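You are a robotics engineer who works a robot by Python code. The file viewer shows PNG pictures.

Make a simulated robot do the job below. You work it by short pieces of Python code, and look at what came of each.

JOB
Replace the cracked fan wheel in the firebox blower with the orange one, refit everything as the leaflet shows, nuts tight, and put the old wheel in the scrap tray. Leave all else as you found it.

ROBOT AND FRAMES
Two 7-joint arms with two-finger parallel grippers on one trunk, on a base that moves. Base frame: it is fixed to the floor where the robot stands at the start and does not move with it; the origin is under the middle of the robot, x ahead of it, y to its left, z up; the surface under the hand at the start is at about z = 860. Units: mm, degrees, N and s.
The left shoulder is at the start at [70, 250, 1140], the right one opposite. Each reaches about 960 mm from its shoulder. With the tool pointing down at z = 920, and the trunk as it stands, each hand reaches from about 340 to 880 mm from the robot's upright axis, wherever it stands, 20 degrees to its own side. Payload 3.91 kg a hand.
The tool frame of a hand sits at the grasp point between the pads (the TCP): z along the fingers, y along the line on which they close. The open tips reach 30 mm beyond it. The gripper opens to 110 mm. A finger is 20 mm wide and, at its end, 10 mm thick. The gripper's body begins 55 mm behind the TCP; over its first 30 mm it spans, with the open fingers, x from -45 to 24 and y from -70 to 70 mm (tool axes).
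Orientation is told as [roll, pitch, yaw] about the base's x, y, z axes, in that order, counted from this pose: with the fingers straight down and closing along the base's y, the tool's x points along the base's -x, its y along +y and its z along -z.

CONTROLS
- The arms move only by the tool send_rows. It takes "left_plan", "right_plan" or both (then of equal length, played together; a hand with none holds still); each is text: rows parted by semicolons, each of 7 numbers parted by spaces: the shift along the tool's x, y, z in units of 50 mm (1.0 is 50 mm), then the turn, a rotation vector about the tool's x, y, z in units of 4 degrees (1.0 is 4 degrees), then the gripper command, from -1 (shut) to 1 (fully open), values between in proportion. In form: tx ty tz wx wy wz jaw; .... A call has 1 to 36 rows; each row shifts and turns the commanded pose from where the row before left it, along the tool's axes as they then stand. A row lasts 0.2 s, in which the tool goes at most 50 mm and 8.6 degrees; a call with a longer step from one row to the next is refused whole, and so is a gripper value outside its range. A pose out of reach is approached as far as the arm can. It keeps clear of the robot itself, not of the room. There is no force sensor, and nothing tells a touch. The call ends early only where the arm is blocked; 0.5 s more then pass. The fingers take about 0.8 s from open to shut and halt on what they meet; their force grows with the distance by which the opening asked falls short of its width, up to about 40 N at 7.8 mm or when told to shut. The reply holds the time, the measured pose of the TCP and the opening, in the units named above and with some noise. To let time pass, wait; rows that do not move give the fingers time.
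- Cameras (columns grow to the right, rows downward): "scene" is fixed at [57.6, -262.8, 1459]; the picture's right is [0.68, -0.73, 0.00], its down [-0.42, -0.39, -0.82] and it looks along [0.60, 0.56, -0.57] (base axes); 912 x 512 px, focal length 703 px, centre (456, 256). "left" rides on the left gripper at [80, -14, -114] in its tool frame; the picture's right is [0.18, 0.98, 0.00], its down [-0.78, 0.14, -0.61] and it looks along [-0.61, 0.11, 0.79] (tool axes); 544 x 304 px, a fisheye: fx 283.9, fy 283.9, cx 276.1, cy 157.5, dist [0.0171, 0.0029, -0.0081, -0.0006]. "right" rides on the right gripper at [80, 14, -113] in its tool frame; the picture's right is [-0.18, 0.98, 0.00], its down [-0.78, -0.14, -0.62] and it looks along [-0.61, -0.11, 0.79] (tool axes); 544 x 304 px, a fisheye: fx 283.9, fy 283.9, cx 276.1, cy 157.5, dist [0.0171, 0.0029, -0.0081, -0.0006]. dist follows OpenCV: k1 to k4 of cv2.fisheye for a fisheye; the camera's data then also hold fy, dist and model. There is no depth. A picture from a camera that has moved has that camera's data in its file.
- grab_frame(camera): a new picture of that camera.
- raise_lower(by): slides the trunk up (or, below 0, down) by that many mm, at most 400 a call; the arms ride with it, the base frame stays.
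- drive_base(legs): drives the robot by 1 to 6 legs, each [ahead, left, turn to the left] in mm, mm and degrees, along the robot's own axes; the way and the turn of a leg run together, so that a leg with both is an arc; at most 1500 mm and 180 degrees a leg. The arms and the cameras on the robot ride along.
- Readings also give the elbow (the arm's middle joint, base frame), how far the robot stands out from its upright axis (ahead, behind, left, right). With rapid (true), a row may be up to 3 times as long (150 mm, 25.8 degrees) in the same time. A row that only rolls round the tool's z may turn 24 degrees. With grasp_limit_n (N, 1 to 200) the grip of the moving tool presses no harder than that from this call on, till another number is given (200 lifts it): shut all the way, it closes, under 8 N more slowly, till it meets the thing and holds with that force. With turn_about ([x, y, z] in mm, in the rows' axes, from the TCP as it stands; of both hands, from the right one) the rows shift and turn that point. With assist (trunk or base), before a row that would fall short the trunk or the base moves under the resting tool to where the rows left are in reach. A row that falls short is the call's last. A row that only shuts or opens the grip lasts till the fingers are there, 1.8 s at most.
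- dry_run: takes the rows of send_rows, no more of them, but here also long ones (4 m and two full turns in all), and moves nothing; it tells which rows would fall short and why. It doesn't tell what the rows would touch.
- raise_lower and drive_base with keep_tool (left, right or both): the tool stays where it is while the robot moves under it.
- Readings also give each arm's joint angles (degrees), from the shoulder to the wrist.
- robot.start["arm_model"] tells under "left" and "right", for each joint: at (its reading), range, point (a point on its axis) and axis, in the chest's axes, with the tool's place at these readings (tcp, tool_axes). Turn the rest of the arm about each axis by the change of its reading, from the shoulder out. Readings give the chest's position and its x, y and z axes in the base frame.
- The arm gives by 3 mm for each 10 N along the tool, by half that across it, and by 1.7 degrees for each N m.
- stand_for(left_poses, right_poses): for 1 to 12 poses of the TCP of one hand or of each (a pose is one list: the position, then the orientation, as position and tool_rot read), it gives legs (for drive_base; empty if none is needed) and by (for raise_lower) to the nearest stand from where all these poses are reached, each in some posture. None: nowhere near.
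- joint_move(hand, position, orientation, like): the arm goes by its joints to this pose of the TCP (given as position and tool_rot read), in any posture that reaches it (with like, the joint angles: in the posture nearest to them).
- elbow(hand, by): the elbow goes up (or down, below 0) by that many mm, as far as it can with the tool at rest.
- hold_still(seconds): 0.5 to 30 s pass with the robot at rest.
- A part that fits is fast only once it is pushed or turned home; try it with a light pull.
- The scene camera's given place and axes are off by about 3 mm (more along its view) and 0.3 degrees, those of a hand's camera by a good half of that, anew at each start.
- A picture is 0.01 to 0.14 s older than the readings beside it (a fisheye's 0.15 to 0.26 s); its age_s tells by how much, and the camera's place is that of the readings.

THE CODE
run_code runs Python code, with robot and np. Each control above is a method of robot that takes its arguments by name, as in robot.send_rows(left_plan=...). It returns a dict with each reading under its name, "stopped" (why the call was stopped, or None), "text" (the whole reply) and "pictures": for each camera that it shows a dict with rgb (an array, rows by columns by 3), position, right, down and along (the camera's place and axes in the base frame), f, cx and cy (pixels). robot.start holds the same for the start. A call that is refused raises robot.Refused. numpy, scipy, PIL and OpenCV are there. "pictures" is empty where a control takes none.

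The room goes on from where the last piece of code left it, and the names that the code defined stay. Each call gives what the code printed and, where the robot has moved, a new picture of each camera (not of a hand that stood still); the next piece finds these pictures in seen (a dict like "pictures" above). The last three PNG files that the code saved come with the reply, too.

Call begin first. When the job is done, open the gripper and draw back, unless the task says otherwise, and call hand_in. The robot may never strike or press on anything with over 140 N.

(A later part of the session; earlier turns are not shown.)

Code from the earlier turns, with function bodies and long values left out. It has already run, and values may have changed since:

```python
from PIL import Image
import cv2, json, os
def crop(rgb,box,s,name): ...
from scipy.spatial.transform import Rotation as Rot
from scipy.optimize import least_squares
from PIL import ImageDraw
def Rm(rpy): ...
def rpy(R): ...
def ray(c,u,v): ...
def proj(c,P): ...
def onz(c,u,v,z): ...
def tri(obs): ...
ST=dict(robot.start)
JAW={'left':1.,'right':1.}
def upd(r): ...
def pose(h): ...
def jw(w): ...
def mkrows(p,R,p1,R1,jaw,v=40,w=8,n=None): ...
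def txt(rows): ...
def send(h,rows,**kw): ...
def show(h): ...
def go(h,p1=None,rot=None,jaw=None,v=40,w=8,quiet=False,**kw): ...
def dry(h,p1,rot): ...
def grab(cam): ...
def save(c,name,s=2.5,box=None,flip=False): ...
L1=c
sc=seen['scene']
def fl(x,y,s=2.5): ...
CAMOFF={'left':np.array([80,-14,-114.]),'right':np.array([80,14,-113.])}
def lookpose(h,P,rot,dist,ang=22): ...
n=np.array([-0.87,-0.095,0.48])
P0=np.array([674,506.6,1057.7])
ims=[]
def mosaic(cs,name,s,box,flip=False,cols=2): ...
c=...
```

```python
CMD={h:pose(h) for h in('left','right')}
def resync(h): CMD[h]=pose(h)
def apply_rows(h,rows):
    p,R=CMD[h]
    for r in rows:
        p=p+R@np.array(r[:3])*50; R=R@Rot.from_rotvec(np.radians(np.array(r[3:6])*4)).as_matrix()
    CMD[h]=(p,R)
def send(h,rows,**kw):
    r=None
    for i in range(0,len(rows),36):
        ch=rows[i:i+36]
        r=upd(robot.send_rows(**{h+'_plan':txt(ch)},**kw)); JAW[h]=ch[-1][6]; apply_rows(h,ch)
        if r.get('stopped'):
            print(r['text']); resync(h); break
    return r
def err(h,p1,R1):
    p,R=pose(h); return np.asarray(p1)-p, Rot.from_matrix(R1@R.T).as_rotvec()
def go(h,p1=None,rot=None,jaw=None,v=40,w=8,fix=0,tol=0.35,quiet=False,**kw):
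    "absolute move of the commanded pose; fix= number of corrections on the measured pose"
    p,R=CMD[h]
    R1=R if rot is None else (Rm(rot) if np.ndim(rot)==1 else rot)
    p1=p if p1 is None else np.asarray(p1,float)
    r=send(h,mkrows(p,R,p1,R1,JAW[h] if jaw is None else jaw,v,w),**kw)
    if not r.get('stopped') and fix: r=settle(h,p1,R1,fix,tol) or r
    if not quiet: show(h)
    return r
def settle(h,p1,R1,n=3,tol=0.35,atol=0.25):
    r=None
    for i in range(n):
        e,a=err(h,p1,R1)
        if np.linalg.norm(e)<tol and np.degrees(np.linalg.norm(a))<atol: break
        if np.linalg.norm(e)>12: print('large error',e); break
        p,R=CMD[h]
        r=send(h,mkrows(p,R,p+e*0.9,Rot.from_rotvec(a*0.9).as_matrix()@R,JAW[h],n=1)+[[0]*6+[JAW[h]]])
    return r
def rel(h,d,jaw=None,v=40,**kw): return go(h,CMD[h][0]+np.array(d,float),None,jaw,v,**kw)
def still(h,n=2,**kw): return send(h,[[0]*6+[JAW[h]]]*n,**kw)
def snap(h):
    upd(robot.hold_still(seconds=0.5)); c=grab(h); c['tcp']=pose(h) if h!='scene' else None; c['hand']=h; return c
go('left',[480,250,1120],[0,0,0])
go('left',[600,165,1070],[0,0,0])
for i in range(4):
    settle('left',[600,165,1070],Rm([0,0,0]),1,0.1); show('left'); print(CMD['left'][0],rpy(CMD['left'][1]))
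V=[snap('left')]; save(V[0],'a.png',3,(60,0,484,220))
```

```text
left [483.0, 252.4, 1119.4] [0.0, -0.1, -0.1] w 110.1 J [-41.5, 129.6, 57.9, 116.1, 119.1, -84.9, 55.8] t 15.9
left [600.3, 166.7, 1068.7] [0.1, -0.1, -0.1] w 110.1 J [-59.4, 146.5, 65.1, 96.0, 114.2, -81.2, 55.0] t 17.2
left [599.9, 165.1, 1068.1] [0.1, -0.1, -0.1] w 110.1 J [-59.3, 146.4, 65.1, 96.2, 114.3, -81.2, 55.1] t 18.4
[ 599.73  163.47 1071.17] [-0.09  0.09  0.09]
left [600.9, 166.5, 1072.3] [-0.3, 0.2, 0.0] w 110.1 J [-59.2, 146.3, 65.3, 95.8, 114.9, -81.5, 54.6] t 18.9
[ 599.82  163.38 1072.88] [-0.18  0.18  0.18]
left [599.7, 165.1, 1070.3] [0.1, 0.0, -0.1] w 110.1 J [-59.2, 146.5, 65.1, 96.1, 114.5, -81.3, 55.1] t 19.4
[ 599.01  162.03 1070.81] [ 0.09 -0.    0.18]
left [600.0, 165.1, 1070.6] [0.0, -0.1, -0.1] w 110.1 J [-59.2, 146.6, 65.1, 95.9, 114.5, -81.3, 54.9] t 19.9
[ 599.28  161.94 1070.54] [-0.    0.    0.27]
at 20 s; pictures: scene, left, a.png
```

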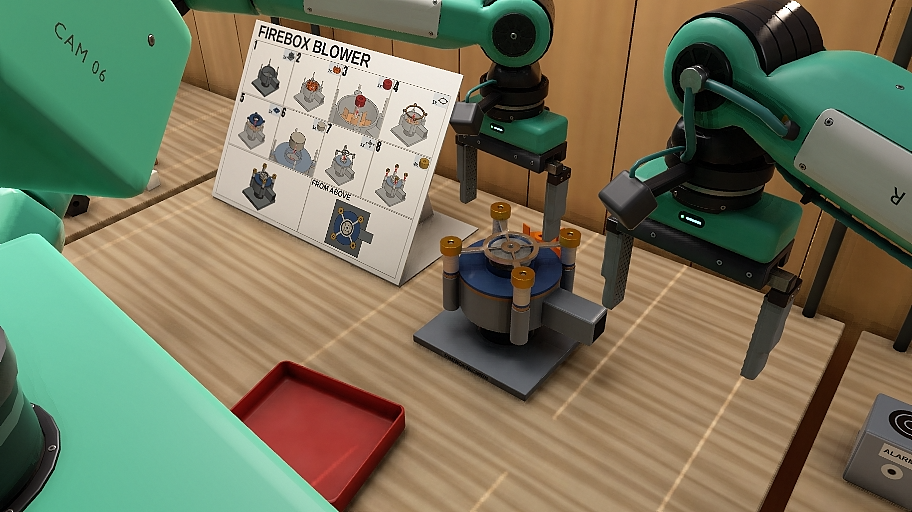

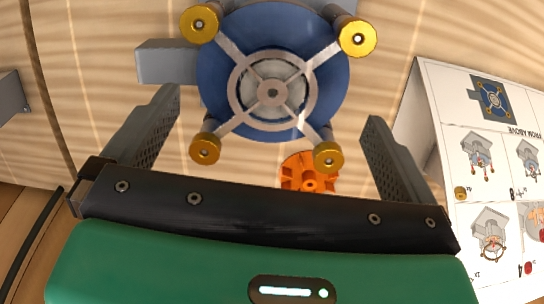

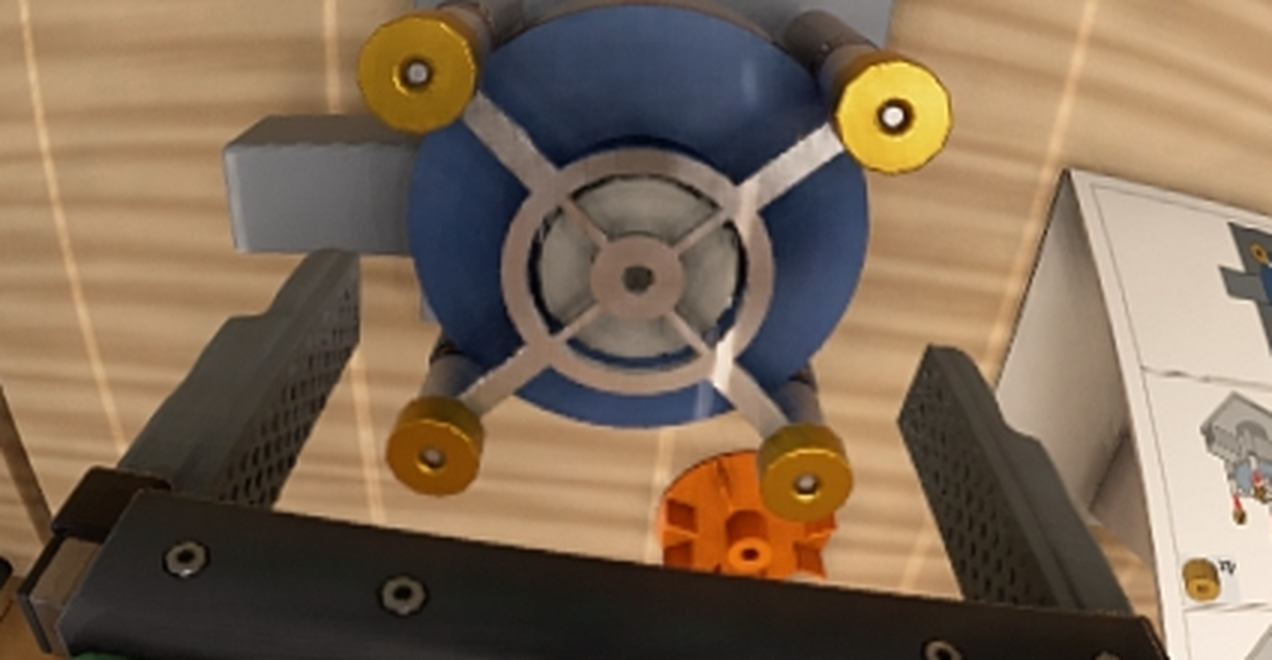

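```python
upd(robot.elbow(hand='left',by=-120)); show('left'); print(ST['left_elbow'])
C=np.array([608,166,1000.])
for rot,dist,ang in [([0,0,35],225,24),([0,0,70],225,24),([0,0,-35],225,24),([0,0,-75],225,24),([0,-25,-20],230,22),([0,-40,0],240,22),([0,15,0],230,24),([0,0,0],300,24)]:
    p=lookpose('left',C,rot,dist,ang)
    r=go('left',p,rot); print(p,ST['left_elbow'])
    if r.get('stopped'): break
    V.append(snap('left'))
mosaic(V[1:5],'a.png',2,(90,0,460,220)); mosaic(V[5:9],'b.png',2,(90,0,460,220))
```

```text
left [599.7, 164.9, 1070.6] [0.1, -0.1, -0.1] w 110.1 J [-65.4, 144.7, 74.3, 95.8, 109.4, -87.1, 57.2] t 21.4
[379.0, 465.5, 1276.7]
left [591.0, 172.8, 1092.2] [-0.1, 0.0, 35.0] w 110.1 J [-55.3, 145.6, 63.6, 96.9, 117.3, -82.0, 89.0] t 22.8
[ 590.54  170.86 1091.55] [357.1, 460.3, 1326.4]
left [590.3, 161.5, 1092.3] [-0.2, 0.1, 69.9] w 110.1 J [-57.2, 146.3, 66.1, 96.7, 116.1, -82.9, 125.6] t 24.7
[ 590.91  159.97 1091.55] [365.8, 455.2, 1320.9]
left [605.8, 188.3, 1091.3] [0.1, 0.1, -35.1] w 110.1 J [-59.6, 144.1, 68.3, 94.1, 113.8, -85.9, 17.5] t 28.4
[ 606.6   184.07 1091.55] [364.0, 470.0, 1302.9]
left [619.0, 184.0, 1092.7] [-0.1, 0.0, -75.3] w 110.1 J [-60.6, 145.3, 68.9, 91.5, 113.7, -86.2, -23.6] t 30.4
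[ 618.54  180.75 1091.55] [370.6, 460.3, 1298.4]
left [568.0, 198.5, 1087.3] [-0.1, -25.1, -19.9] w 110.1 J [-47.7, 132.9, 57.7, 117.3, 96.9, -60.2, 46.0] t 33.0
[ 568.13  195.41 1087.35] [288.4, 535.1, 1324.8]
left [530.6, 183.2, 1075.9] [-0.6, -40.3, 0.2] w 110.1 J [-45.2, 136.2, 54.8, 132.1, 69.4, -64.1, 92.2] t 34.7
[ 530.65  180.   1076.77] [291.6, 512.8, 1344.3]
left [610.6, 184.1, 1096.1] [-0.1, 10.0, -0.4] w 110.1 J [-66.2, 146.2, 75.6, 86.1, 117.2, -96.8, 50.1] t 37.1
[ 619.79  180.   1096.35] [386.2, 455.7, 1275.6]
left [551.1, 184.9, 1152.2] [-0.1, -5.1, -0.2] w 110.1 J [-50.9, 140.3, 69.8, 103.7, 115.2, -86.6, 58.4] t 38.7
[ 565.98  180.   1160.06] [321.9, 490.1, 1334.5]
at 39 s; pictures: scene, left, a.png, b.png
```

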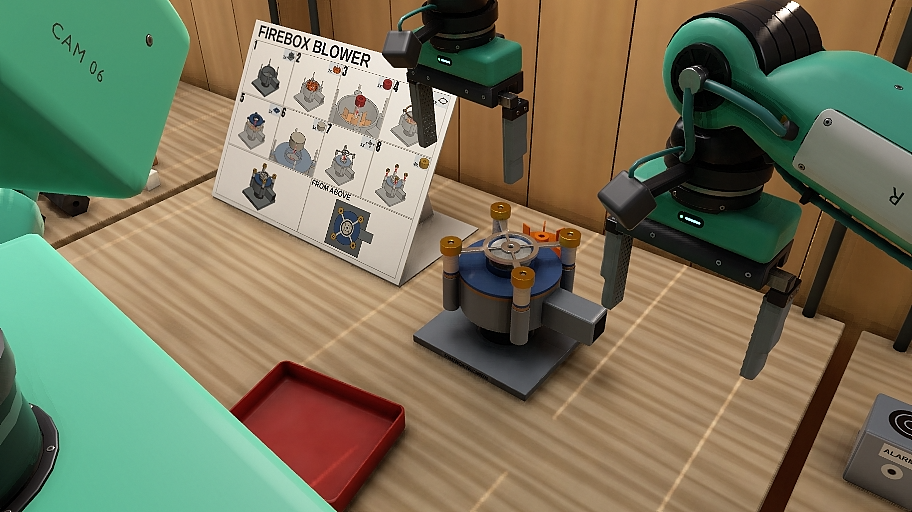

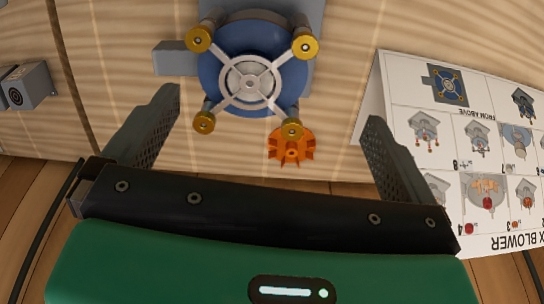

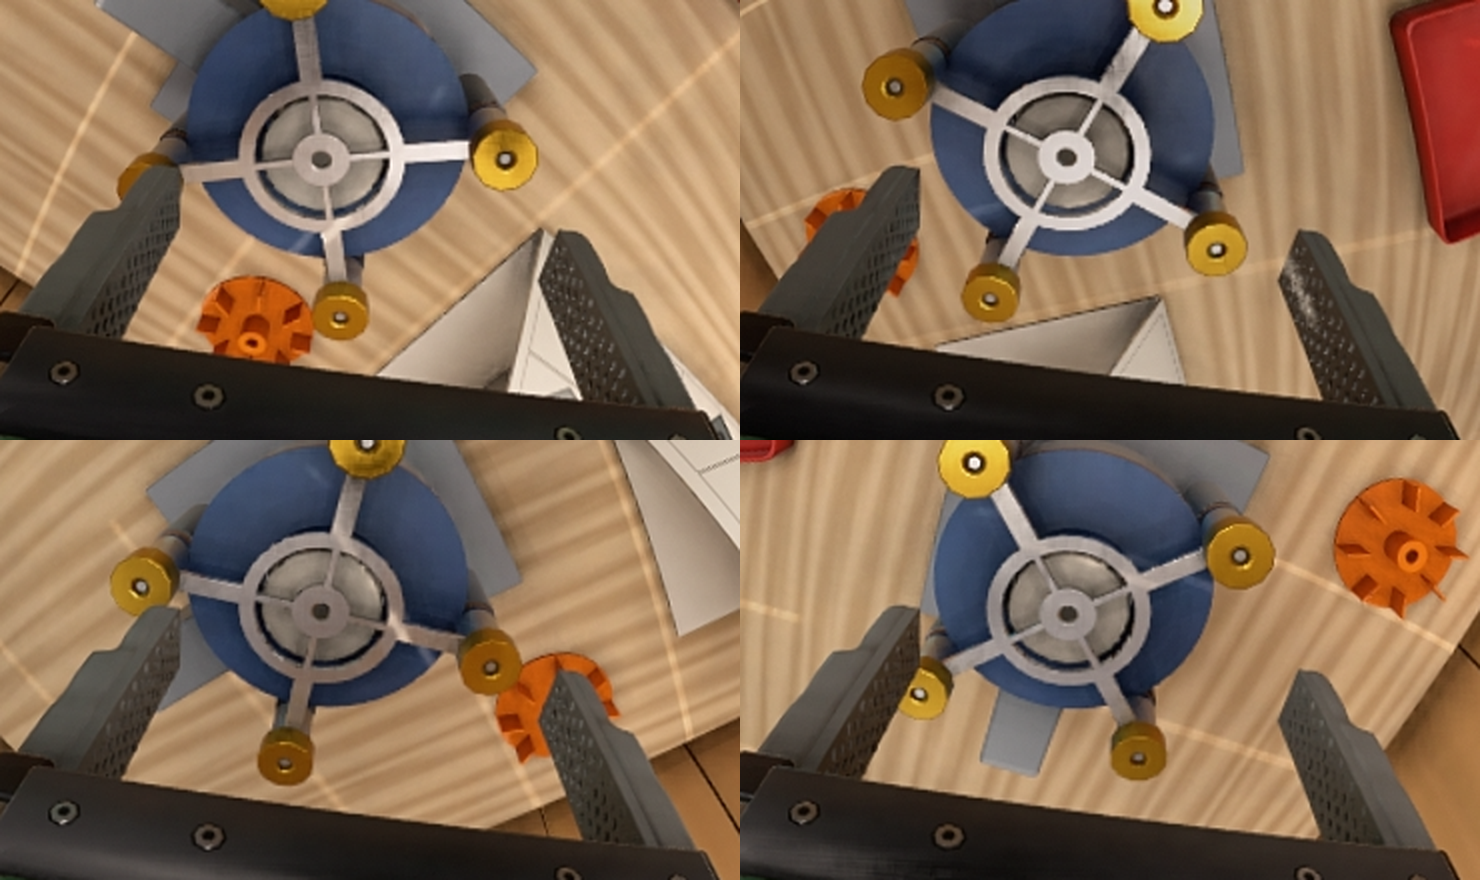

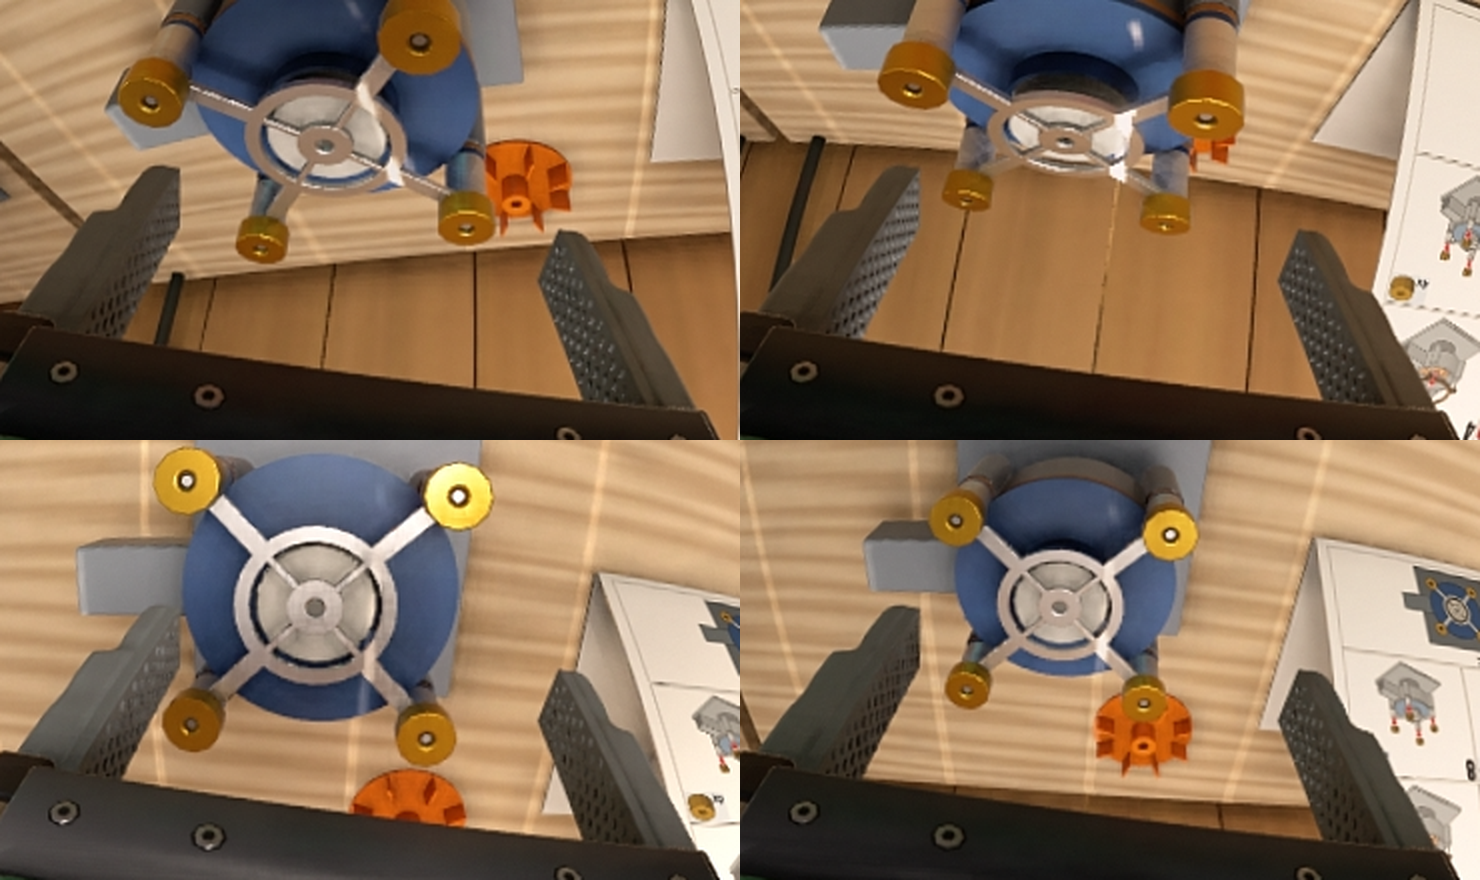

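```python
raw=[dict(A=(417,73),B=(895,116),C=(807,483),D=(433,456),G=(637,278),O=(750,554)),
dict(B=(505,159),C=(340,317),G=(321,159),O=(253,343)),
dict(A=(1165,5),D=(896,87),C=(990,299),B=(1216,249),G=(1066,156)),
dict(B=(367,442),A=(141,586),D=(285,763),C=(490,667),G=(320,611)),
dict(B=(974,463),C=(1240,556),D=(1138,757),A=(920,693),G=(1067,613),O=(1411,556)),
dict(B=(420,41),A=(151,102),D=(262,243),C=(464,226),G=(325,146),O=(516,204)),
dict(A=(913,88),B=(1206,118),G=(1066,141)),
dict(A=(186,481),B=(458,496),D=(192,724),C=(426,738),G=(315,607)),
dict(A=(956,521),B=(1170,535),D=(967,690),C=(1144,703),G=(1059,607),O=(1143,746))]
obs=[]
for i,d in enumerate(raw):
    for k,(x,y) in d.items():
        if i==0: obs.append((i,k,x/3+60,y/3))
        else: obs.append((i,k,(x%740)/2+90,(y%440)/2))
def corr(c,x):
    "camera with mount correction x (3 shift, 3 turn in camera axes)"
    A=np.array([c['right'],c['down'],c['along']]).T
    U,_,Vt=np.linalg.svd(A); A=U@Vt
    A2=A@Rot.from_rotvec(np.radians(x[3:6])).as_matrix()
    o=dict(c); o['position']=np.array(c['position'])+A@x[:3]; o['right'],o['down'],o['along']=A2.T; return o
names='ABCDGO'
P0=[tri([(V[i],u,v) for i,k,u,v in obs if k==n])[0] for n in names]; print(np.array(P0))
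def res(x):
    cs=[corr(c,x[:6]) for c in V]; P=x[6:].reshape(-1,3)
    return np.concatenate([proj(cs[i],P[names.index(k)])-[u,v] for i,k,u,v in obs]+[x[:3]/2*0.3,x[3:6]/0.3*0.3])
s=least_squares(res,np.r_[np.zeros(6),np.ravel(P0)])
print(s.x[:6]); print(s.x[6:].reshape(-1,3)); print(np.std(s.fun))
for (i,k,u,v),e in zip(obs,s.fun[:-6].reshape(-1,2)): print(i,k,e,end='; ')
```

```text
[[ 562.28  110.13 1004.99]
 [ 553.64  210.34 1004.88]
 [ 654.    218.72 1004.21]
 [ 663.06  118.36 1003.03]
 [ 607.97  164.32  993.05]
 [ 797.81  252.04  876.65]]
[-0.04 -1.57 -1.27 -0.68  0.5  -0.47]
[[ 563.3   110.86 1006.08]
 [ 553.38  211.06 1005.61]
 [ 653.39  220.54 1006.41]
 [ 663.37  120.6  1005.82]
 [ 608.24  165.67  994.54]
 [ 793.82  254.68  884.72]]
0.6375485950974167
0 A [1.6 0.3]; 0 B [-0.24 -0.01]; 0 C [-0.04 -1.21]; 0 D [ 1.38 -1.25]; 0 G [ 0.91 -0.8 ]; 0 O [-0.02 -1.14]; 1 B [-0.76  1.3 ]; 1 C [-0.36  1.08]; 1 G [-0.51  1.55]; 1 O [-0.41  0.44]; 2 A [-0.51 -0.59]; 2 D [-1.09 -0.99]; 2 C [-0.21 -1.12]; 2 B [-0.11 -1.15]; 2 G [-0.15 -0.72]; 3 B [-0.69 -0.09]; 3 A [-0.54  0.56]; 3 D [-0.28 -0.38]; 3 C [-0.34  0.05]; 3 G [-0.45  0.15]; 4 B [-0.66 -0.  ]; 4 C [-0.54  0.41]; 4 D [-0.02  0.12]; 4 A [-0.55  0.51]; 4 G [-0.19  0.78]; 4 O [0.03 0.32]; 5 B [ 0.07 -0.44]; 5 A [-0.47 -0.39]; 5 D [-0.22  1.95]; 5 C [1.42 0.81]; 5 G [-0.01 -0.76]; 5 O [0.47 0.58]; 6 A [-0.52 -0.07]; 6 B [0.32 0.34]; 6 G [-0.57  0.07]; 7 A [0.89 0.22]; 7 B [0.69 0.32]; 7 D [ 0.57 -0.09]; 7 C [0.47 0.04]; 7 G [0.54 0.1 ]; 8 A [-0.11 -0.  ]; 8 B [ 0.46 -0.09]; 8 D [ 0.2  -0.27]; 8 C [0.08 0.08]; 8 G [ 0.44 -0.02]; 8 O [ 0.13 -0.29];
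at 39 s; pictures: none, as the robot has not moved
```

```python
XL=s.x[:6].copy(); PTS={n:p for n,p in zip(names,s.x[6:].reshape(-1,3))}
AM=robot.start['arm_model']
def fk(h,q,full=False):
    m=AM[h]; T=np.eye(4); pts=[]
    for i in range(7):
        a=np.array(m['axis'][i]); a=a/np.linalg.norm(a); p=np.array(m['point'][i])
        pts.append(T[:3,:3]@p+T[:3,3])
        R=Rot.from_rotvec(a*np.radians(q[i]-m['at'][i])).as_matrix(); Ti=np.eye(4); Ti[:3,:3]=R; Ti[:3,3]=p-R@p; T=T@Ti
    p=T[:3,:3]@np.array(m['tcp'])+T[:3,3]; R=T[:3,:3]@np.array(m['tool_axes']).T
    cp=np.array(ST['chest position']); cA=np.array(ST['chest axes']).T
    if full: return cp+cA@p,cA@R,[cp+cA@x for x in pts]
    return cp+cA@p,cA@R
def ik(h,p,R,q0,wq=0.02):
    rg=np.array(AM[h]['range'])
    def f(q):
        a,B=fk(h,q); return np.r_[a-p,np.degrees(Rot.from_matrix(B@R.T).as_rotvec())*3,(q-q0)*wq]
    s=least_squares(f,np.clip(q0,rg[:,0]+1,rg[:,1]-1),bounds=(rg[:,0],rg[:,1])); return s.x,np.linalg.norm(s.fun[:6])
print(fk('left',ST['left_joint angles'])[0],ST['left_position'])
for P in [(608,166,1026),(794,255,905),(400,420,1200),(450,400,895),(350,200,920)]:
    q,e=ik('left',np.array(P),Rm([0,0,0]),np.array([104,33,-85,100,107,-100,60.])); print(P,q,e,fk('left',q,True)[2][3])
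resync('left'); go('left',[420,400,1200],[0,0,0]); print(ST['left_elbow'])
```

```text
[ 550.22  183.37 1154.76] [551.6, 184.9, 1151.9]
(608, 166, 1026) [ 98.26  36.72 -90.4   95.51  97.02 -93.82  58.99] 0.0014125326064807118 [ 400.91  472.12 1188.91]
(794, 255, 905) [ 88.47  22.61 -95.56  46.32  93.24 -84.53  23.62] 0.018722267221835117 [ 448.43  384.4  1129.16]
(400, 420, 1200) [ 141.5    76.55 -106.32  115.43  116.41 -115.     43.11] 0.025400745125104797 [ 145.71  633.57 1225.52]
(450, 400, 895) [ 89.15  78.59 -98.41 121.64  84.98 -82.17  43.39] 0.009504008953347557 [ 170.16  637.24 1137.14]
(350, 200, 920) [ 88.03  55.68 -94.77 142.9   84.19 -87.    87.4 ] 0.010980182567436205 [ 313.47  568.17 1131.41]
left [419.1, 398.2, 1199.6] [0.1, 0.1, 0.3] w 110.1 J [-35.1, 108.1, 68.1, 114.4, 118.0, -110.8, 44.7] t 41.8
[156.7, 626.7, 1251.8]
at 42 s; pictures: scene, left
```

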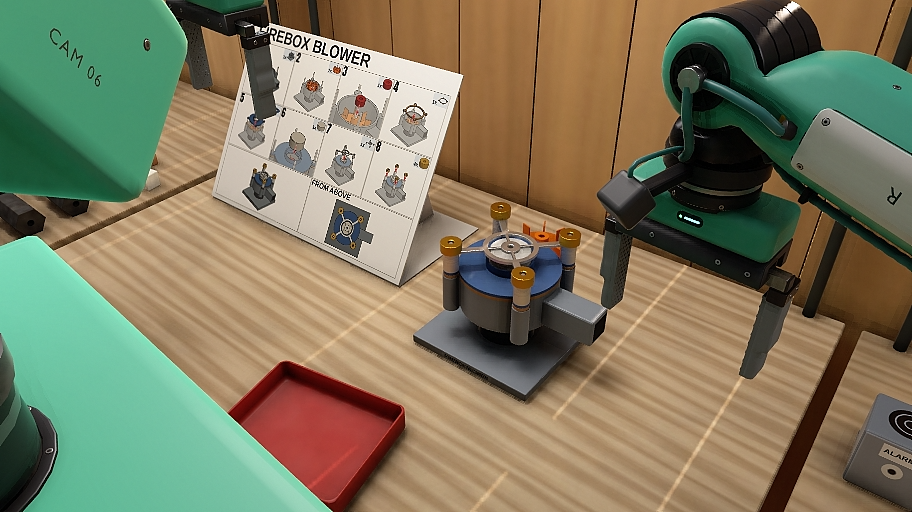

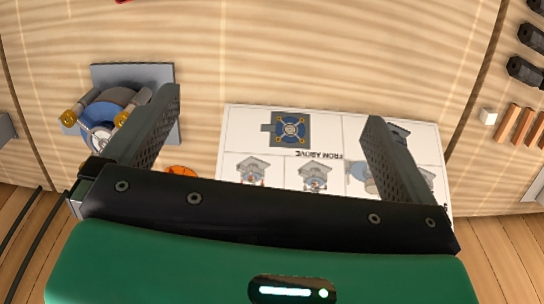

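```python
go('left',[390,450,1150],[0,0,0]); print(ST['left_elbow'])
q=np.array(ST['left_joint angles']); q2=q.copy(); q2[0]+=180; q2[1]=180-q[1]; q2[2]-=180
print(q2,fk('left',q2)[0])
for t in np.linspace(0,1,7): 
    a,B,pts=fk('left',q+(q2-q)*t,True); print(a,rpy(B),pts[3])
```

```text
left [391.1, 446.5, 1153.9] [0.2, 0.1, 0.3] w 110.1 J [-34.0, 97.1, 65.3, 119.1, 111.5, -113.5, 39.4] t 42.7
[115.5, 644.6, 1189.3]
[ 146.    82.9 -114.7  119.1  111.5 -113.5   39.4] [ 387.96  445.29 1155.3 ]
[ 387.79  445.28 1155.36] [ 0.17 -0.13  0.18] [ 115.33  643.51 1191.04]
[ 374.64  465.29 1151.91] [-1.   -0.24  3.82] [  90.05  646.51 1183.01]
[ 369.4   472.83 1142.15] [-3.59 -0.08  5.2 ] [  80.52  648.42 1164.93]
[ 373.44  467.33 1133.9 ] [-5.71  0.09  4.16] [  87.8   648.84 1150.05]
[ 382.23  454.65 1133.28] [-5.88  0.1   1.8 ] [ 104.31  647.82 1148.89]
[ 388.92  444.33 1141.41] [-3.64  0.02 -0.09] [ 117.5   645.81 1164.5 ]
[ 387.96  445.29 1155.3 ] [ 0.16 -0.13  0.19] [ 115.49  643.49 1190.97]
at 43 s; pictures: scene, left
```

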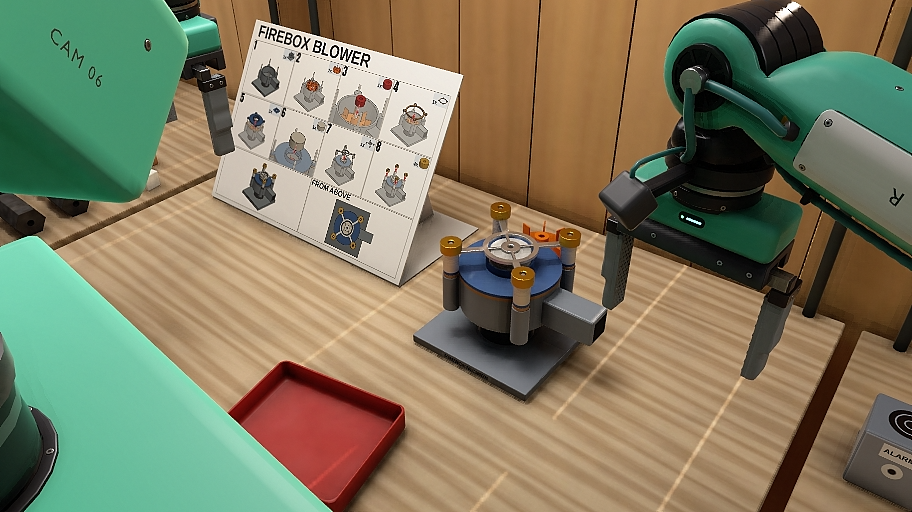

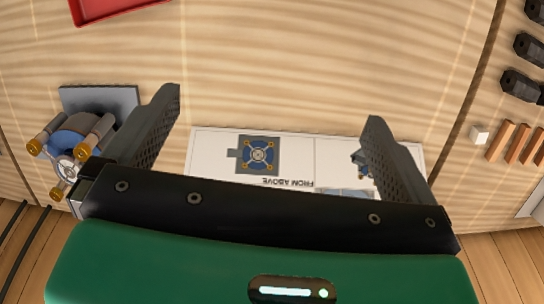

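```python
r=upd(robot.joint_move(hand='left',position=[390,450,1150],orientation=[0,0,0],like=[146,82.9,-114.7,119,111.5,-113.5,39.4])); print(r['text'])
CMD['left']=(np.array([390,450,1150.]),Rm([0,0,0]))
def send(h,rows,**kw):
    r=None
    for i in range(0,len(rows),36):
        ch=rows[i:i+36]
        r=upd(robot.send_rows(**{h+'_plan':txt(ch)},**kw)); JAW[h]=ch[-1][6]; apply_rows(h,ch)
        first=r['text'].split('time:')[0].strip()
        if first: print('MSG',first)
        e,a=err(h,*CMD[h])
        if r.get('stopped') or 'short' in r['text'] or np.linalg.norm(e)>12 or np.degrees(np.linalg.norm(a))>4:
            print('OFF',e,np.degrees(a)); print(r['text']); resync(h); r['stopped']=r.get('stopped') or 'off'; break
    return r
if ST['left_joint angles'][0]>90:
    go('left',[520,250,1120],[0,0,0]); go('left',[600,165,1075],[0,0,0]); print(ST['left_elbow'])
```

```text
time: 50.4
left_position: [390.4, 449.9, 1150.4]
left_tool_rot: [-0.2, 0.2, -0.2]
left_gripper_width: 110.1
left_joint angles: [127.3, 84.7, -96.4, 120.0, 109.6, -114.5, 39.2]
left_elbow: [114.3, 644.0, 1182.6]
right_position: [490.9, -96.1, 1120.4]
right_tool_rot: [-0.2, 0.1, 0.0]
right_gripper_width: 110.0
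right_joint angles: [103.0, 32.7, -80.1, 110.3, -73.7, 101.8, -99.8]
right_elbow: [406.6, -451.4, 1230.8]
trunk travel left (down, up): [-575.0, 365.0]
robot x, y, heading: [0.7, -2.7, -0.2]
stands out: [537.0, 290.0, 721.0, 521.0]
chest position: [3.7, 0.9, 1148.9]
chest axes: [[1.0, 0.0, -0.0031], [0.0, 1.0, -0.0012], [0.0031, 0.0012, 1.0]]
left [521.0, 249.2, 1119.6] [-0.1, 0.2, -0.2] w 110.1 J [117.7, 51.3, -98.5, 109.4, 110.7, -96.7, 57.8] t 52.8
left [600.7, 165.3, 1074.8] [-0.1, 0.2, -0.2] w 110.1 J [110.9, 35.9, -100.2, 95.4, 107.0, -90.7, 57.8] t 54.1
[384.7, 469.2, 1257.3]
at 54 s; pictures: scene, left
```

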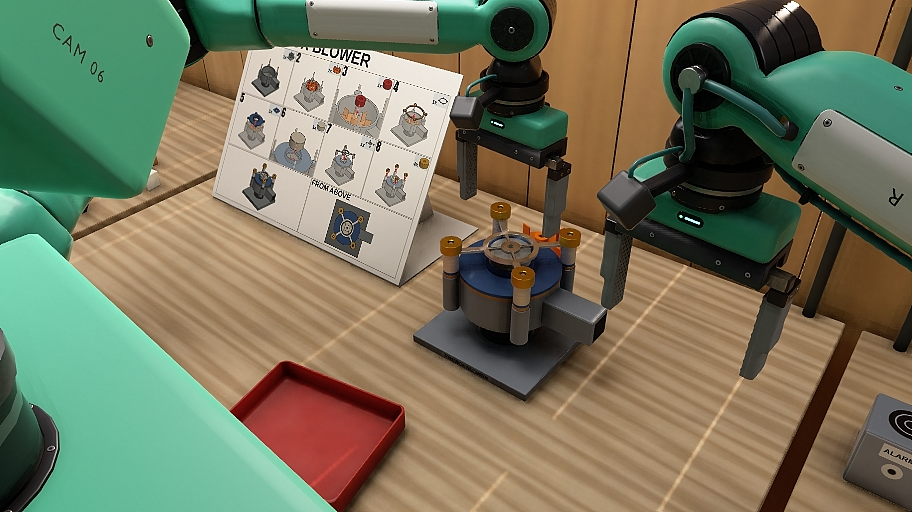

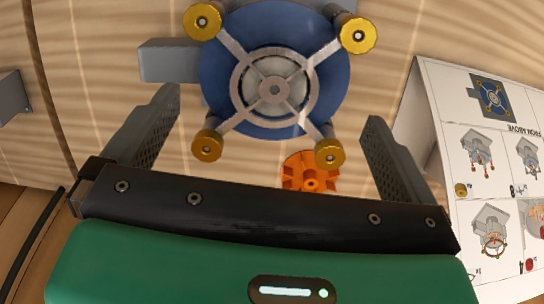

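```python
from scipy.ndimage import map_coordinates, gaussian_filter
XC={'left':XL.copy(),'right':np.zeros(6),'scene':np.zeros(6)}
def cc(c): return corr(c,XC[c.get('hand','scene')])
def sample(c,P):
    uv=proj(c,P)-0.5; im=c['rgb'].astype(np.float32)
    return cv2.remap(im,uv[...,0].astype(np.float32),uv[...,1].astype(np.float32),cv2.INTER_CUBIC,borderValue=0)
def rect(c,ctr,half,ppm):
    "top view; picture up = +x, picture left = +y"
    n=int(2*half*ppm); g=(np.arange(n)+0.5)/ppm-half
    X=ctr[0]-g[:,None]+0*g[None,:]; Y=ctr[1]-g[None,:]+0*g[:,None]
    return np.clip(sample(c,np.stack([X,Y,np.full_like(X,ctr[2])],-1)),0,255).astype(np.uint8)
def rect_im(c,ctr,half,ppm,circles=(),grid=None,label=None):
    im=Image.fromarray(rect(c,ctr,half,ppm)); d=ImageDraw.Draw(im)
    f=lambda x,y:((half-(y-ctr[1]))*ppm,(half-(x-ctr[0]))*ppm)
    for (x,y,r) in circles:
        u,v=f(x,y)
        for a in range(0,360,20): d.arc([u-r*ppm,v-r*ppm,u+r*ppm,v+r*ppm],a,a+8,fill=(0,255,0))
    if grid:
        for x in np.arange(np.ceil((ctr[0]-half)/grid)*grid,ctr[0]+half,grid):
            d.text((2,f(x,0)[1]-5),'%d'%x,fill=(0,255,255))
            for y in np.arange(np.ceil((ctr[1]-half)/grid)*grid,ctr[1]+half,grid):
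                u,v=f(x,y); d.line([u-2,v,u+2,v],fill=(0,255,255)); d.line([u,v-2,u,v+2],fill=(0,255,255))
        for y in np.arange(np.ceil((ctr[1]-half)/grid)*grid,ctr[1]+half,grid): d.text((f(0,y)[0]-8,2),'%d'%y,fill=(0,255,255))
    if label: d.text((4,im.height-14),label,fill=(255,255,255))
    return im
def tile(L,name,cols=4):
    W=max(i.width for i in L); H=max(i.height for i in L); o=Image.new('RGB',(W*min(cols,len(L)),H*((len(L)+cols-1)//cols)))
    for i,im in enumerate(L): o.paste(im,(W*(i%cols),H*(i//cols)))
    o.save(name)
W=[]
C0=np.array([608.3,165.7,1000])
for rot,dist,ang in [([0,0,0],215,26),([0,0,50],215,26),([0,0,98],215,26),([0,0,-45],215,26),([0,0,-88],215,26),([0,0,-132],215,26),([0,0,-175],215,26),([0,0,-218],215,26),([0,0,-88],290,26),([0,-25,0],230,24),([0,-40,0],240,22),([0,0,0],290,26)]:
    p=lookpose('left',C0,rot,dist,ang)
    r=go('left',p,rot)
    if r.get('stopped'): break
    W.append(snap('left'))
tile([rect_im(cc(c),[608.3,165.7,1006],80,2.3,[(*PTS[k][:2],13) for k in 'ABCD']) for c in W],'a.png',4)
rect_im(cc(W[0]),[608.3,165.7,994.5],80,7,grid=10).save('b.png')
```

```text
left [595.0, 180.0, 1079.2] [-0.2, 0.1, -0.3] w 110.1 J [111.9, 38.1, -101.0, 96.9, 107.3, -90.6, 57.1] t 54.8
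left [589.3, 163.8, 1078.5] [0.0, 0.2, 50.2] w 110.1 J [115.2, 36.0, -105.2, 97.8, 109.9, -87.5, 108.7] t 57.7
left [596.3, 149.3, 1078.6] [0.1, 0.1, 98.1] w 110.1 J [118.5, 32.9, -110.2, 95.8, 113.1, -84.0, 155.5] t 60.1
left [608.8, 186.3, 1080.3] [-0.1, 0.2, -45.2] w 110.1 J [108.7, 37.9, -96.8, 94.2, 104.9, -93.8, 10.7] t 64.5
left [622.9, 181.5, 1079.2] [-0.1, 0.0, -88.1] w 110.1 J [106.5, 36.4, -94.3, 91.4, 103.3, -95.1, -33.1] t 66.6
left [629.4, 168.0, 1079.7] [0.0, -0.1, -131.9] w 110.1 J [104.6, 34.4, -91.7, 89.5, 101.9, -96.4, -76.3] t 68.9
left [623.4, 153.5, 1080.3] [-0.1, 0.1, -174.9] w 110.1 J [101.9, 33.2, -88.2, 90.4, 99.8, -98.2, -116.9] t 71.0
left [611.9, 148.0, 1079.3] [0.1, 0.0, 142.0] w 110.1 J [100.7, 33.5, -86.2, 92.7, 99.4, -99.1, -157.7] t 73.1
left [620.5, 214.1, 1147.4] [-0.1, -0.1, -87.9] w 110.1 J [111.6, 38.4, -92.5, 88.1, 106.7, -101.2, -36.9] t 77.3
left [556.3, 180.3, 1081.5] [0.1, -24.8, 0.3] w 110.1 J [114.2, 46.2, -99.9, 119.5, 84.3, -81.3, 74.1] t 80.6
left [531.3, 181.3, 1076.8] [-0.2, -40.0, 0.3] w 110.1 J [113.7, 49.2, -101.3, 132.0, 65.6, -80.0, 86.2] t 82.0
left [562.0, 180.9, 1147.3] [-0.1, 0.4, -0.2] w 110.1 J [116.9, 39.4, -96.4, 98.9, 112.4, -97.4, 59.8] t 84.1
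at 85 s; pictures: scene, left, a.png, b.png
```

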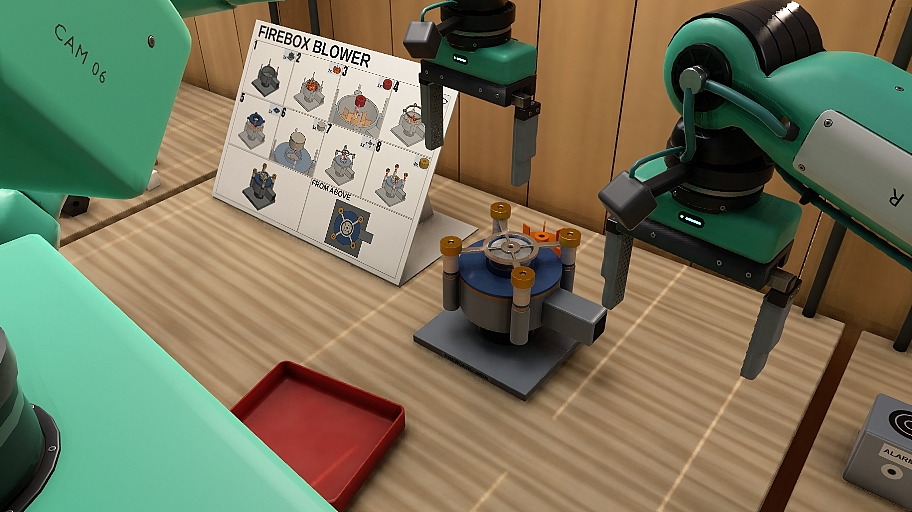

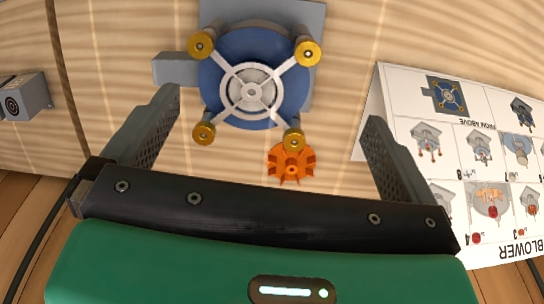

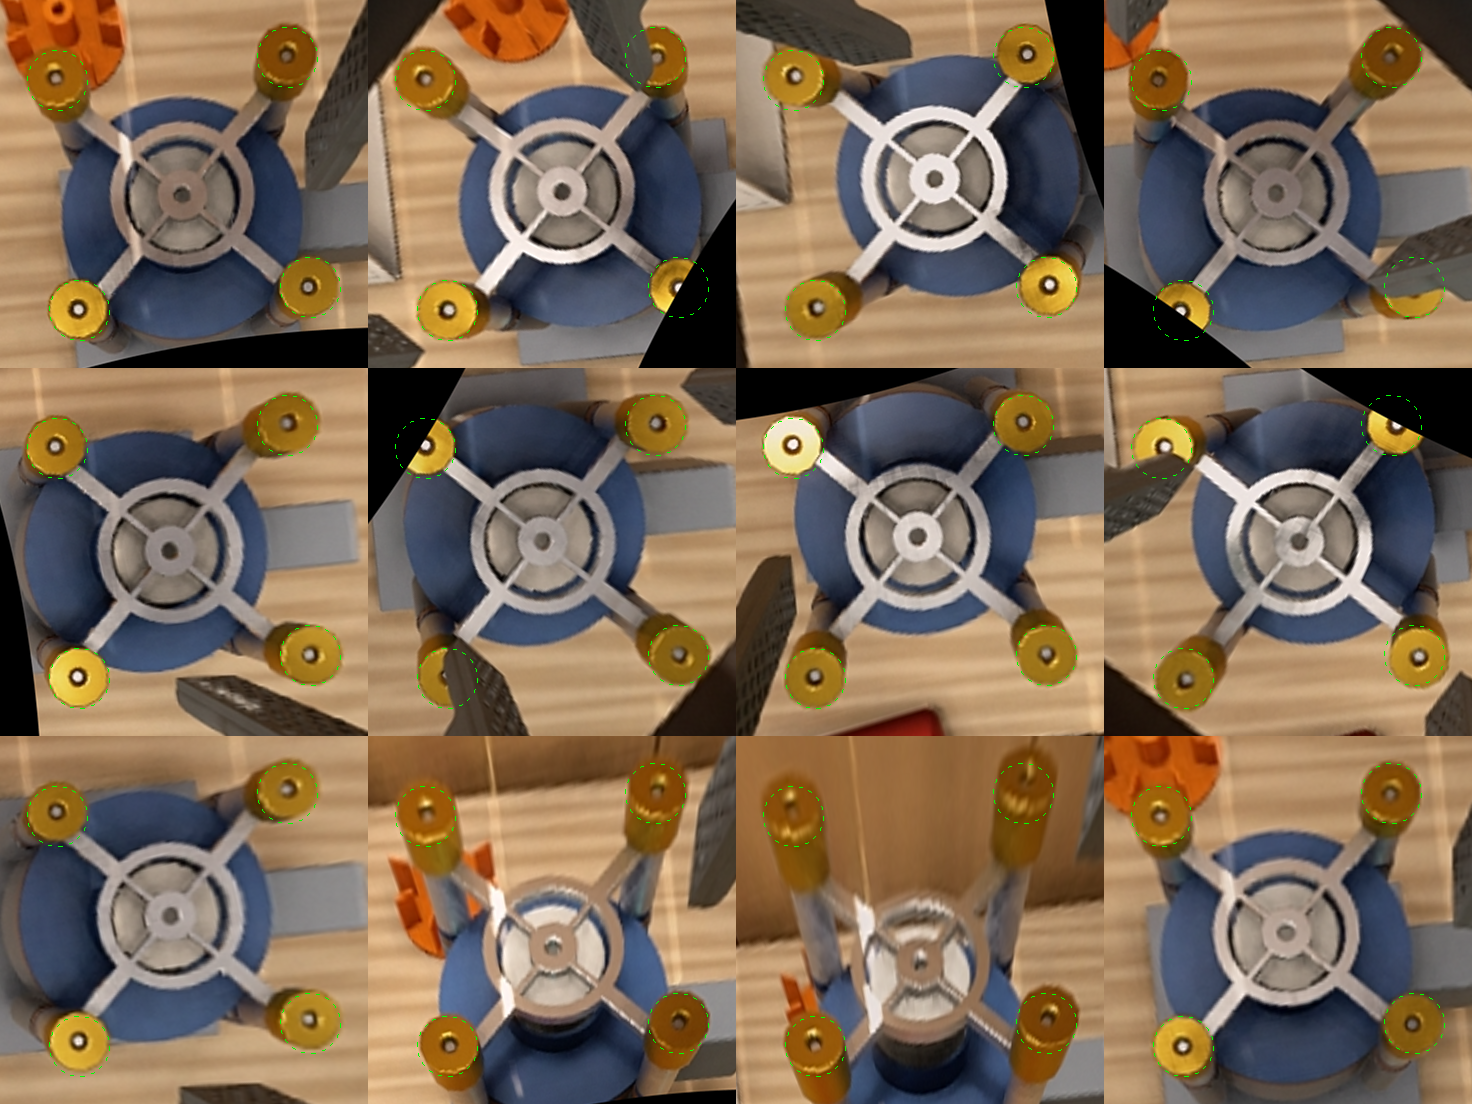

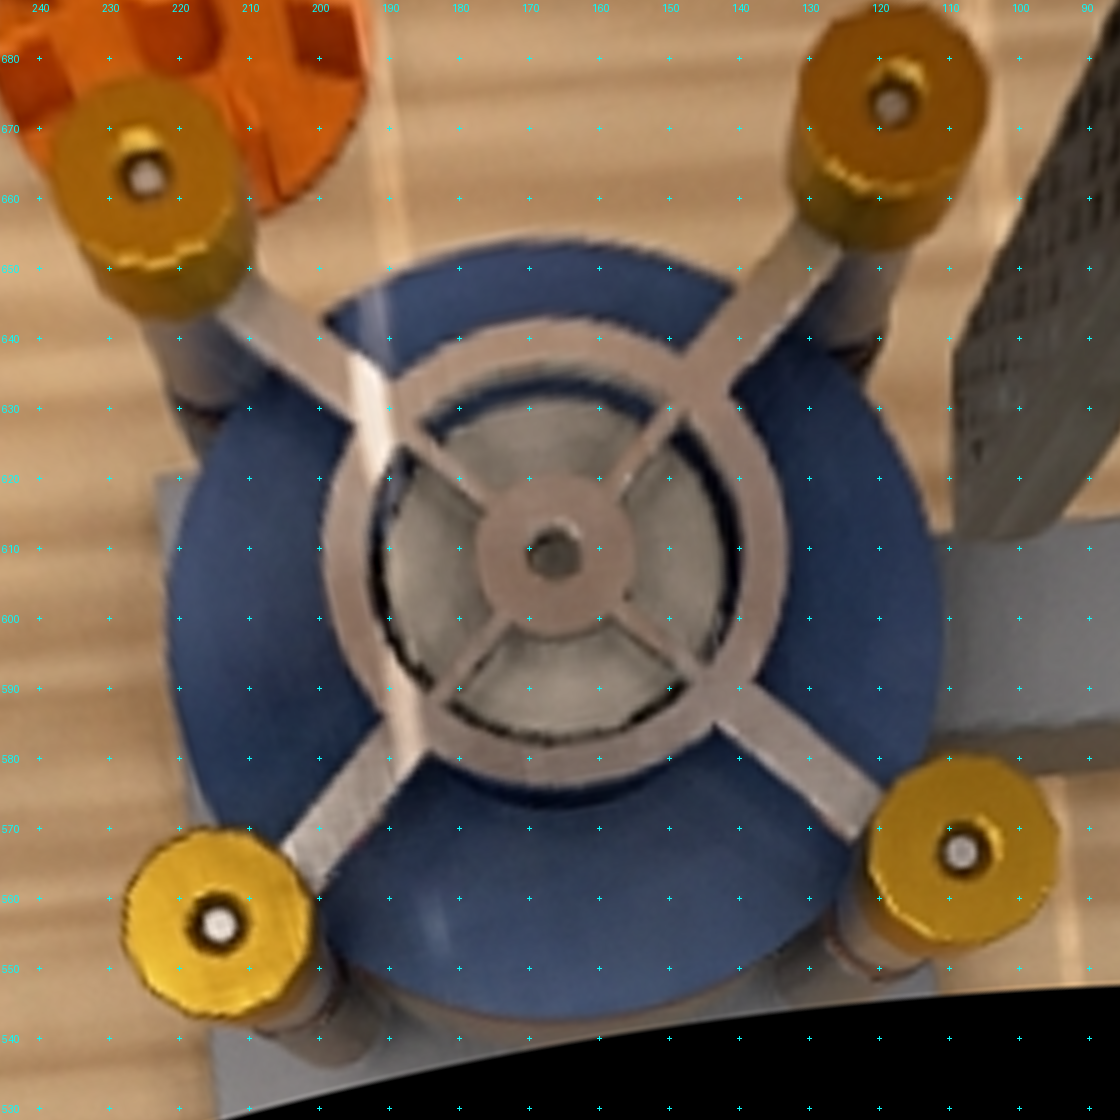

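```python
def blob(c,P,rad=3.5,ch=2,sign=1,ppm=8):
    P=np.array(P,float)
    for it in range(4):
        im=rect(c,P,6,ppm).astype(float)[...,ch]*sign; n=im.shape[0]; g=(np.arange(n)+0.5)/ppm-6
        m=np.hypot(g[:,None],g[None,:])<rad
        lo,hi=np.percentile(im[m],[15,97]); w=np.clip(im-(lo+hi)/2,0,None)*m
        if w.sum()==0: return None,0
        P[0]-=(w*g[:,None]).sum()/w.sum(); P[1]-=(w*g[None,:]).sum()/w.sum()
    return P,hi-lo
def edgefit(c,P,r,span=2.0,n=72,arc=None,pol=None,fixr=False):
    "fit a level circle's edge; returns centre, radius, rms, inlier share"
    P=np.array(P,float); a=np.linspace(0,2*np.pi,n,endpoint=False) if arc is None else np.radians(np.linspace(arc[0],arc[1],n))
    for it in range(3):
        t=np.arange(-span,span+.01,0.1); rr=r+t
        Q=np.stack([P[0]+np.cos(a)[:,None]*rr,P[1]+np.sin(a)[:,None]*rr,np.full((n,len(t)),P[2])],-1)
        I=gaussian_filter(sample(c,Q),(0.6,2,0)); G=np.gradient(I,axis=1)
        g=np.linalg.norm(G,axis=2) if pol is None else G@np.array(pol,float)
        k=g.argmax(1); e=Q[np.arange(n),k,:2]; wt=np.clip(g.max(1)/np.percentile(g.max(1),70),0,1)*((k>0)&(k<len(t)-1))
        f=lambda x:(np.hypot(e[:,0]-x[0],e[:,1]-x[1])-(r if fixr else x[2]))*wt
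        s=least_squares(f,[P[0],P[1],r],loss='cauchy',f_scale=0.2); P[:2]=s.x[:2]
        if not fixr: r=s.x[2]
        span=max(1.2,span*0.7)
    d=np.abs(np.hypot(e[:,0]-P[0],e[:,1]-P[1])-r); return P,r,float(np.mean((d<0.4)&(wt>0.2)))
bad={(1,'D'),(1,'A'),(3,'A'),(3,'B'),(5,'B'),(5,'C'),(7,'D'),(9,'C'),(9,'D'),(10,'C'),(10,'D')}
obs=[]
for i,c in enumerate(W):
    k_=cc(c); o=''
    for k in 'ABCD':
        if (i,k) in bad: continue
        P,q=blob(k_,PTS[k]); obs.append((i,k,*proj(k_,P))); o+=' %s %s %d'%(k,P[:2]-PTS[k][:2],q)
    if i not in(9,10):
        P,r,q=edgefit(k_,PTS['G'],33,2); obs.append((i,'G',*proj(k_,P))); o+=' G %s r%.1f %.2f'%(P[:2]-PTS['G'][:2],r,q)
    print(i,o)
names='ABCDG'
def res(x):
    cs=[corr(c,x[:6]) for c in W]; P=x[6:].reshape(-1,3)
    return np.concatenate([proj(cs[i],P[names.index(k)])-[u,v] for i,k,u,v in obs]+[x[:3]/2*0.3,x[3:6]/0.3*0.3])
s=least_squares(res,np.r_[np.zeros(6),np.ravel([PTS[k] for k in names])],loss='soft_l1',f_scale=0.7)
print(s.x[:6]); print(s.x[6:].reshape(-1,3)); print(np.std(s.fun))
for (i,k,u,v),e in zip(obs,s.fun[:-6].reshape(-1,2)): print(i,k,e,end='; ')
```

```text
0  A [0.15 0.88] 147 B [0.37 0.58] 208 C [0.4  0.67] 122 D [0.67 0.58] 79 G [1.01 0.72] r33.4 0.88
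1  B [ 0.1  -0.38] 202 C [ 0.2  -0.58] 132 G [ 0.48 -0.03] r33.5 0.89
2  A [ 1.34 -1.53] 234 B [ 1.16 -0.87] 167 C [ 1.76 -1.34] 181 D [ 1.23 -1.57] 164 G [ 1.5  -0.76] r33.6 0.90
3  C [-0.52  1.6 ] 56 D [0.11 0.77] 68 G [0.03 1.03] r33.5 0.86
4  A [0.41 0.39] 170 B [0.61 0.81] 231 C [0.66 1.33] 180 D [0.99 0.27] 123 G [0.8  0.31] r33.5 0.90
5  A [ 0.74 -0.12] 115 D [ 0.97 -0.08] 131 G [ 0.9  -0.36] r33.4 0.82
6  A [ 1.12 -0.04] 141 B [0.74 0.35] 158 C [1.84 0.25] 237 D [1.58 0.19] 133 G [1.02 0.26] r33.5 0.89
7  A [-0.25 -2.24] 178 B [-0.52 -1.26] 123 C [ 0.76 -1.82] 221 G [-0.11 -1.48] r33.7 0.89
8  A [1.95 0.68] 157 B [2.16 0.34] 222 C [1.95 0.71] 142 D [1.69 0.49] 125 G [2.09 0.25] r33.3 0.83
9  A [-0.16  0.02] 58 B [ 0.12 -1.02] 115
10  A [ 0.76 -0.23] 65 B [0.5  0.21] 102
11  A [-0.47  0.93] 96 B [-0.1   0.37] 213 C [-0.44  0.39] 127 D [-0.36  0.53] 78 G [0.26 0.61] r33.3 0.86
[ 1.83 -0.02  0.13 -0.51 -0.19 -0.07]
[[ 563.49  111.5  1006.95]
 [ 554.93  211.29 1006.84]
 [ 654.68  219.98 1006.46]
 [ 663.3   120.09 1006.57]
 [ 609.    165.72  996.34]]
0.6161640979883843
0 A [-1.44 -0.7 ]; 0 B [-0.72 -0.77]; 0 C [-0.27 -0.61]; 0 D [-0.67 -0.82]; 0 G [-0.66 -0.79]; 1 B [0.04 0.15]; 1 C [ 0.18 -0.13]; 1 G [-0.04 -0.09]; 2 A [0.68 1.05]; 2 B [0.62 0.65]; 2 C [1.14 0.46]; 2 D [0.42 0.99]; 2 G [0.85 0.84]; 3 C [-0.32  1.04]; 3 D [-0.05  0.39]; 3 G [-0.23  1.04]; 4 A [ 0.33 -0.11]; 4 B [0.06 0.33]; 4 C [0.11 0.11]; 4 D [ 0.09 -0.15]; 4 G [ 0.13 -0.02]; 5 A [ 0.16 -0.31]; 5 D [ 0.36 -0.57]; 5 G [-0.22 -0.63]; 6 A [0.41 0.12]; 6 B [ 0.6  -0.34]; 6 C [ 0.24 -0.13]; 6 D [0.42 0.07]; 6 G [0.42 0.01]; 7 A [-2.2  -0.47]; 7 B [-1.62 -0.7 ]; 7 C [-1.61 -0.3 ]; 7 G [-2.08 -0.4 ]; 8 A [-0.36  0.06]; 8 B [-0.62 -0.14]; 8 C [-0.32 -0.48]; 8 D [-0.    0.07]; 8 G [-0.39 -0.05]; 9 A [-0.04  0.3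 ]; 9 B [1.27 0.49]; 10 A [ 0.32 -0.23]; 10 B [-0.33 -0.24]; 11 A [-0.24  0.42]; 11 B [0.26 0.44]; 11 C [0.52 0.38]; 11 D [0.3  0.33]; 11 G [0.29 0.36];
at 85 s; pictures: none, as the robot has not moved
```

```python
XC['left']=s.x[:6].copy(); PTS.update({n:p for n,p in zip(names,s.x[6:].reshape(-1,3))})
def campose(h,cam,rot): return np.array(cam)-Rm(rot)@CAMOFF[h]
rot=[0,-68,72]; p=campose('right',[515,-115,1005],rot); print(p)
q,e=ik('right',p,Rm(rot),np.array(ST['right_joint angles'])); print(q,e,fk('right',q,True)[2])
resync('right'); dry('right',p,rot)
```

```text
[ 569.95    8.82 1036.84]
[ 111.19   36.31 -121.34  113.76 -120.43   -1.53 -140.99] 0.0544352634941738 [array([  71.4 , -176.2 , 1140.78]), array([  71.41, -251.8 , 1140.7 ]), array([ 161.57, -322.81, 1175.49]), array([ 385.27, -474.88, 1250.73]), array([ 439.87, -377.32, 1206.99]), array([ 515.44, -158.72, 1107.95]), array([ 531.2, -110.2, 1087.4])]
every row is in reach
at 85 s; pictures: scene
```

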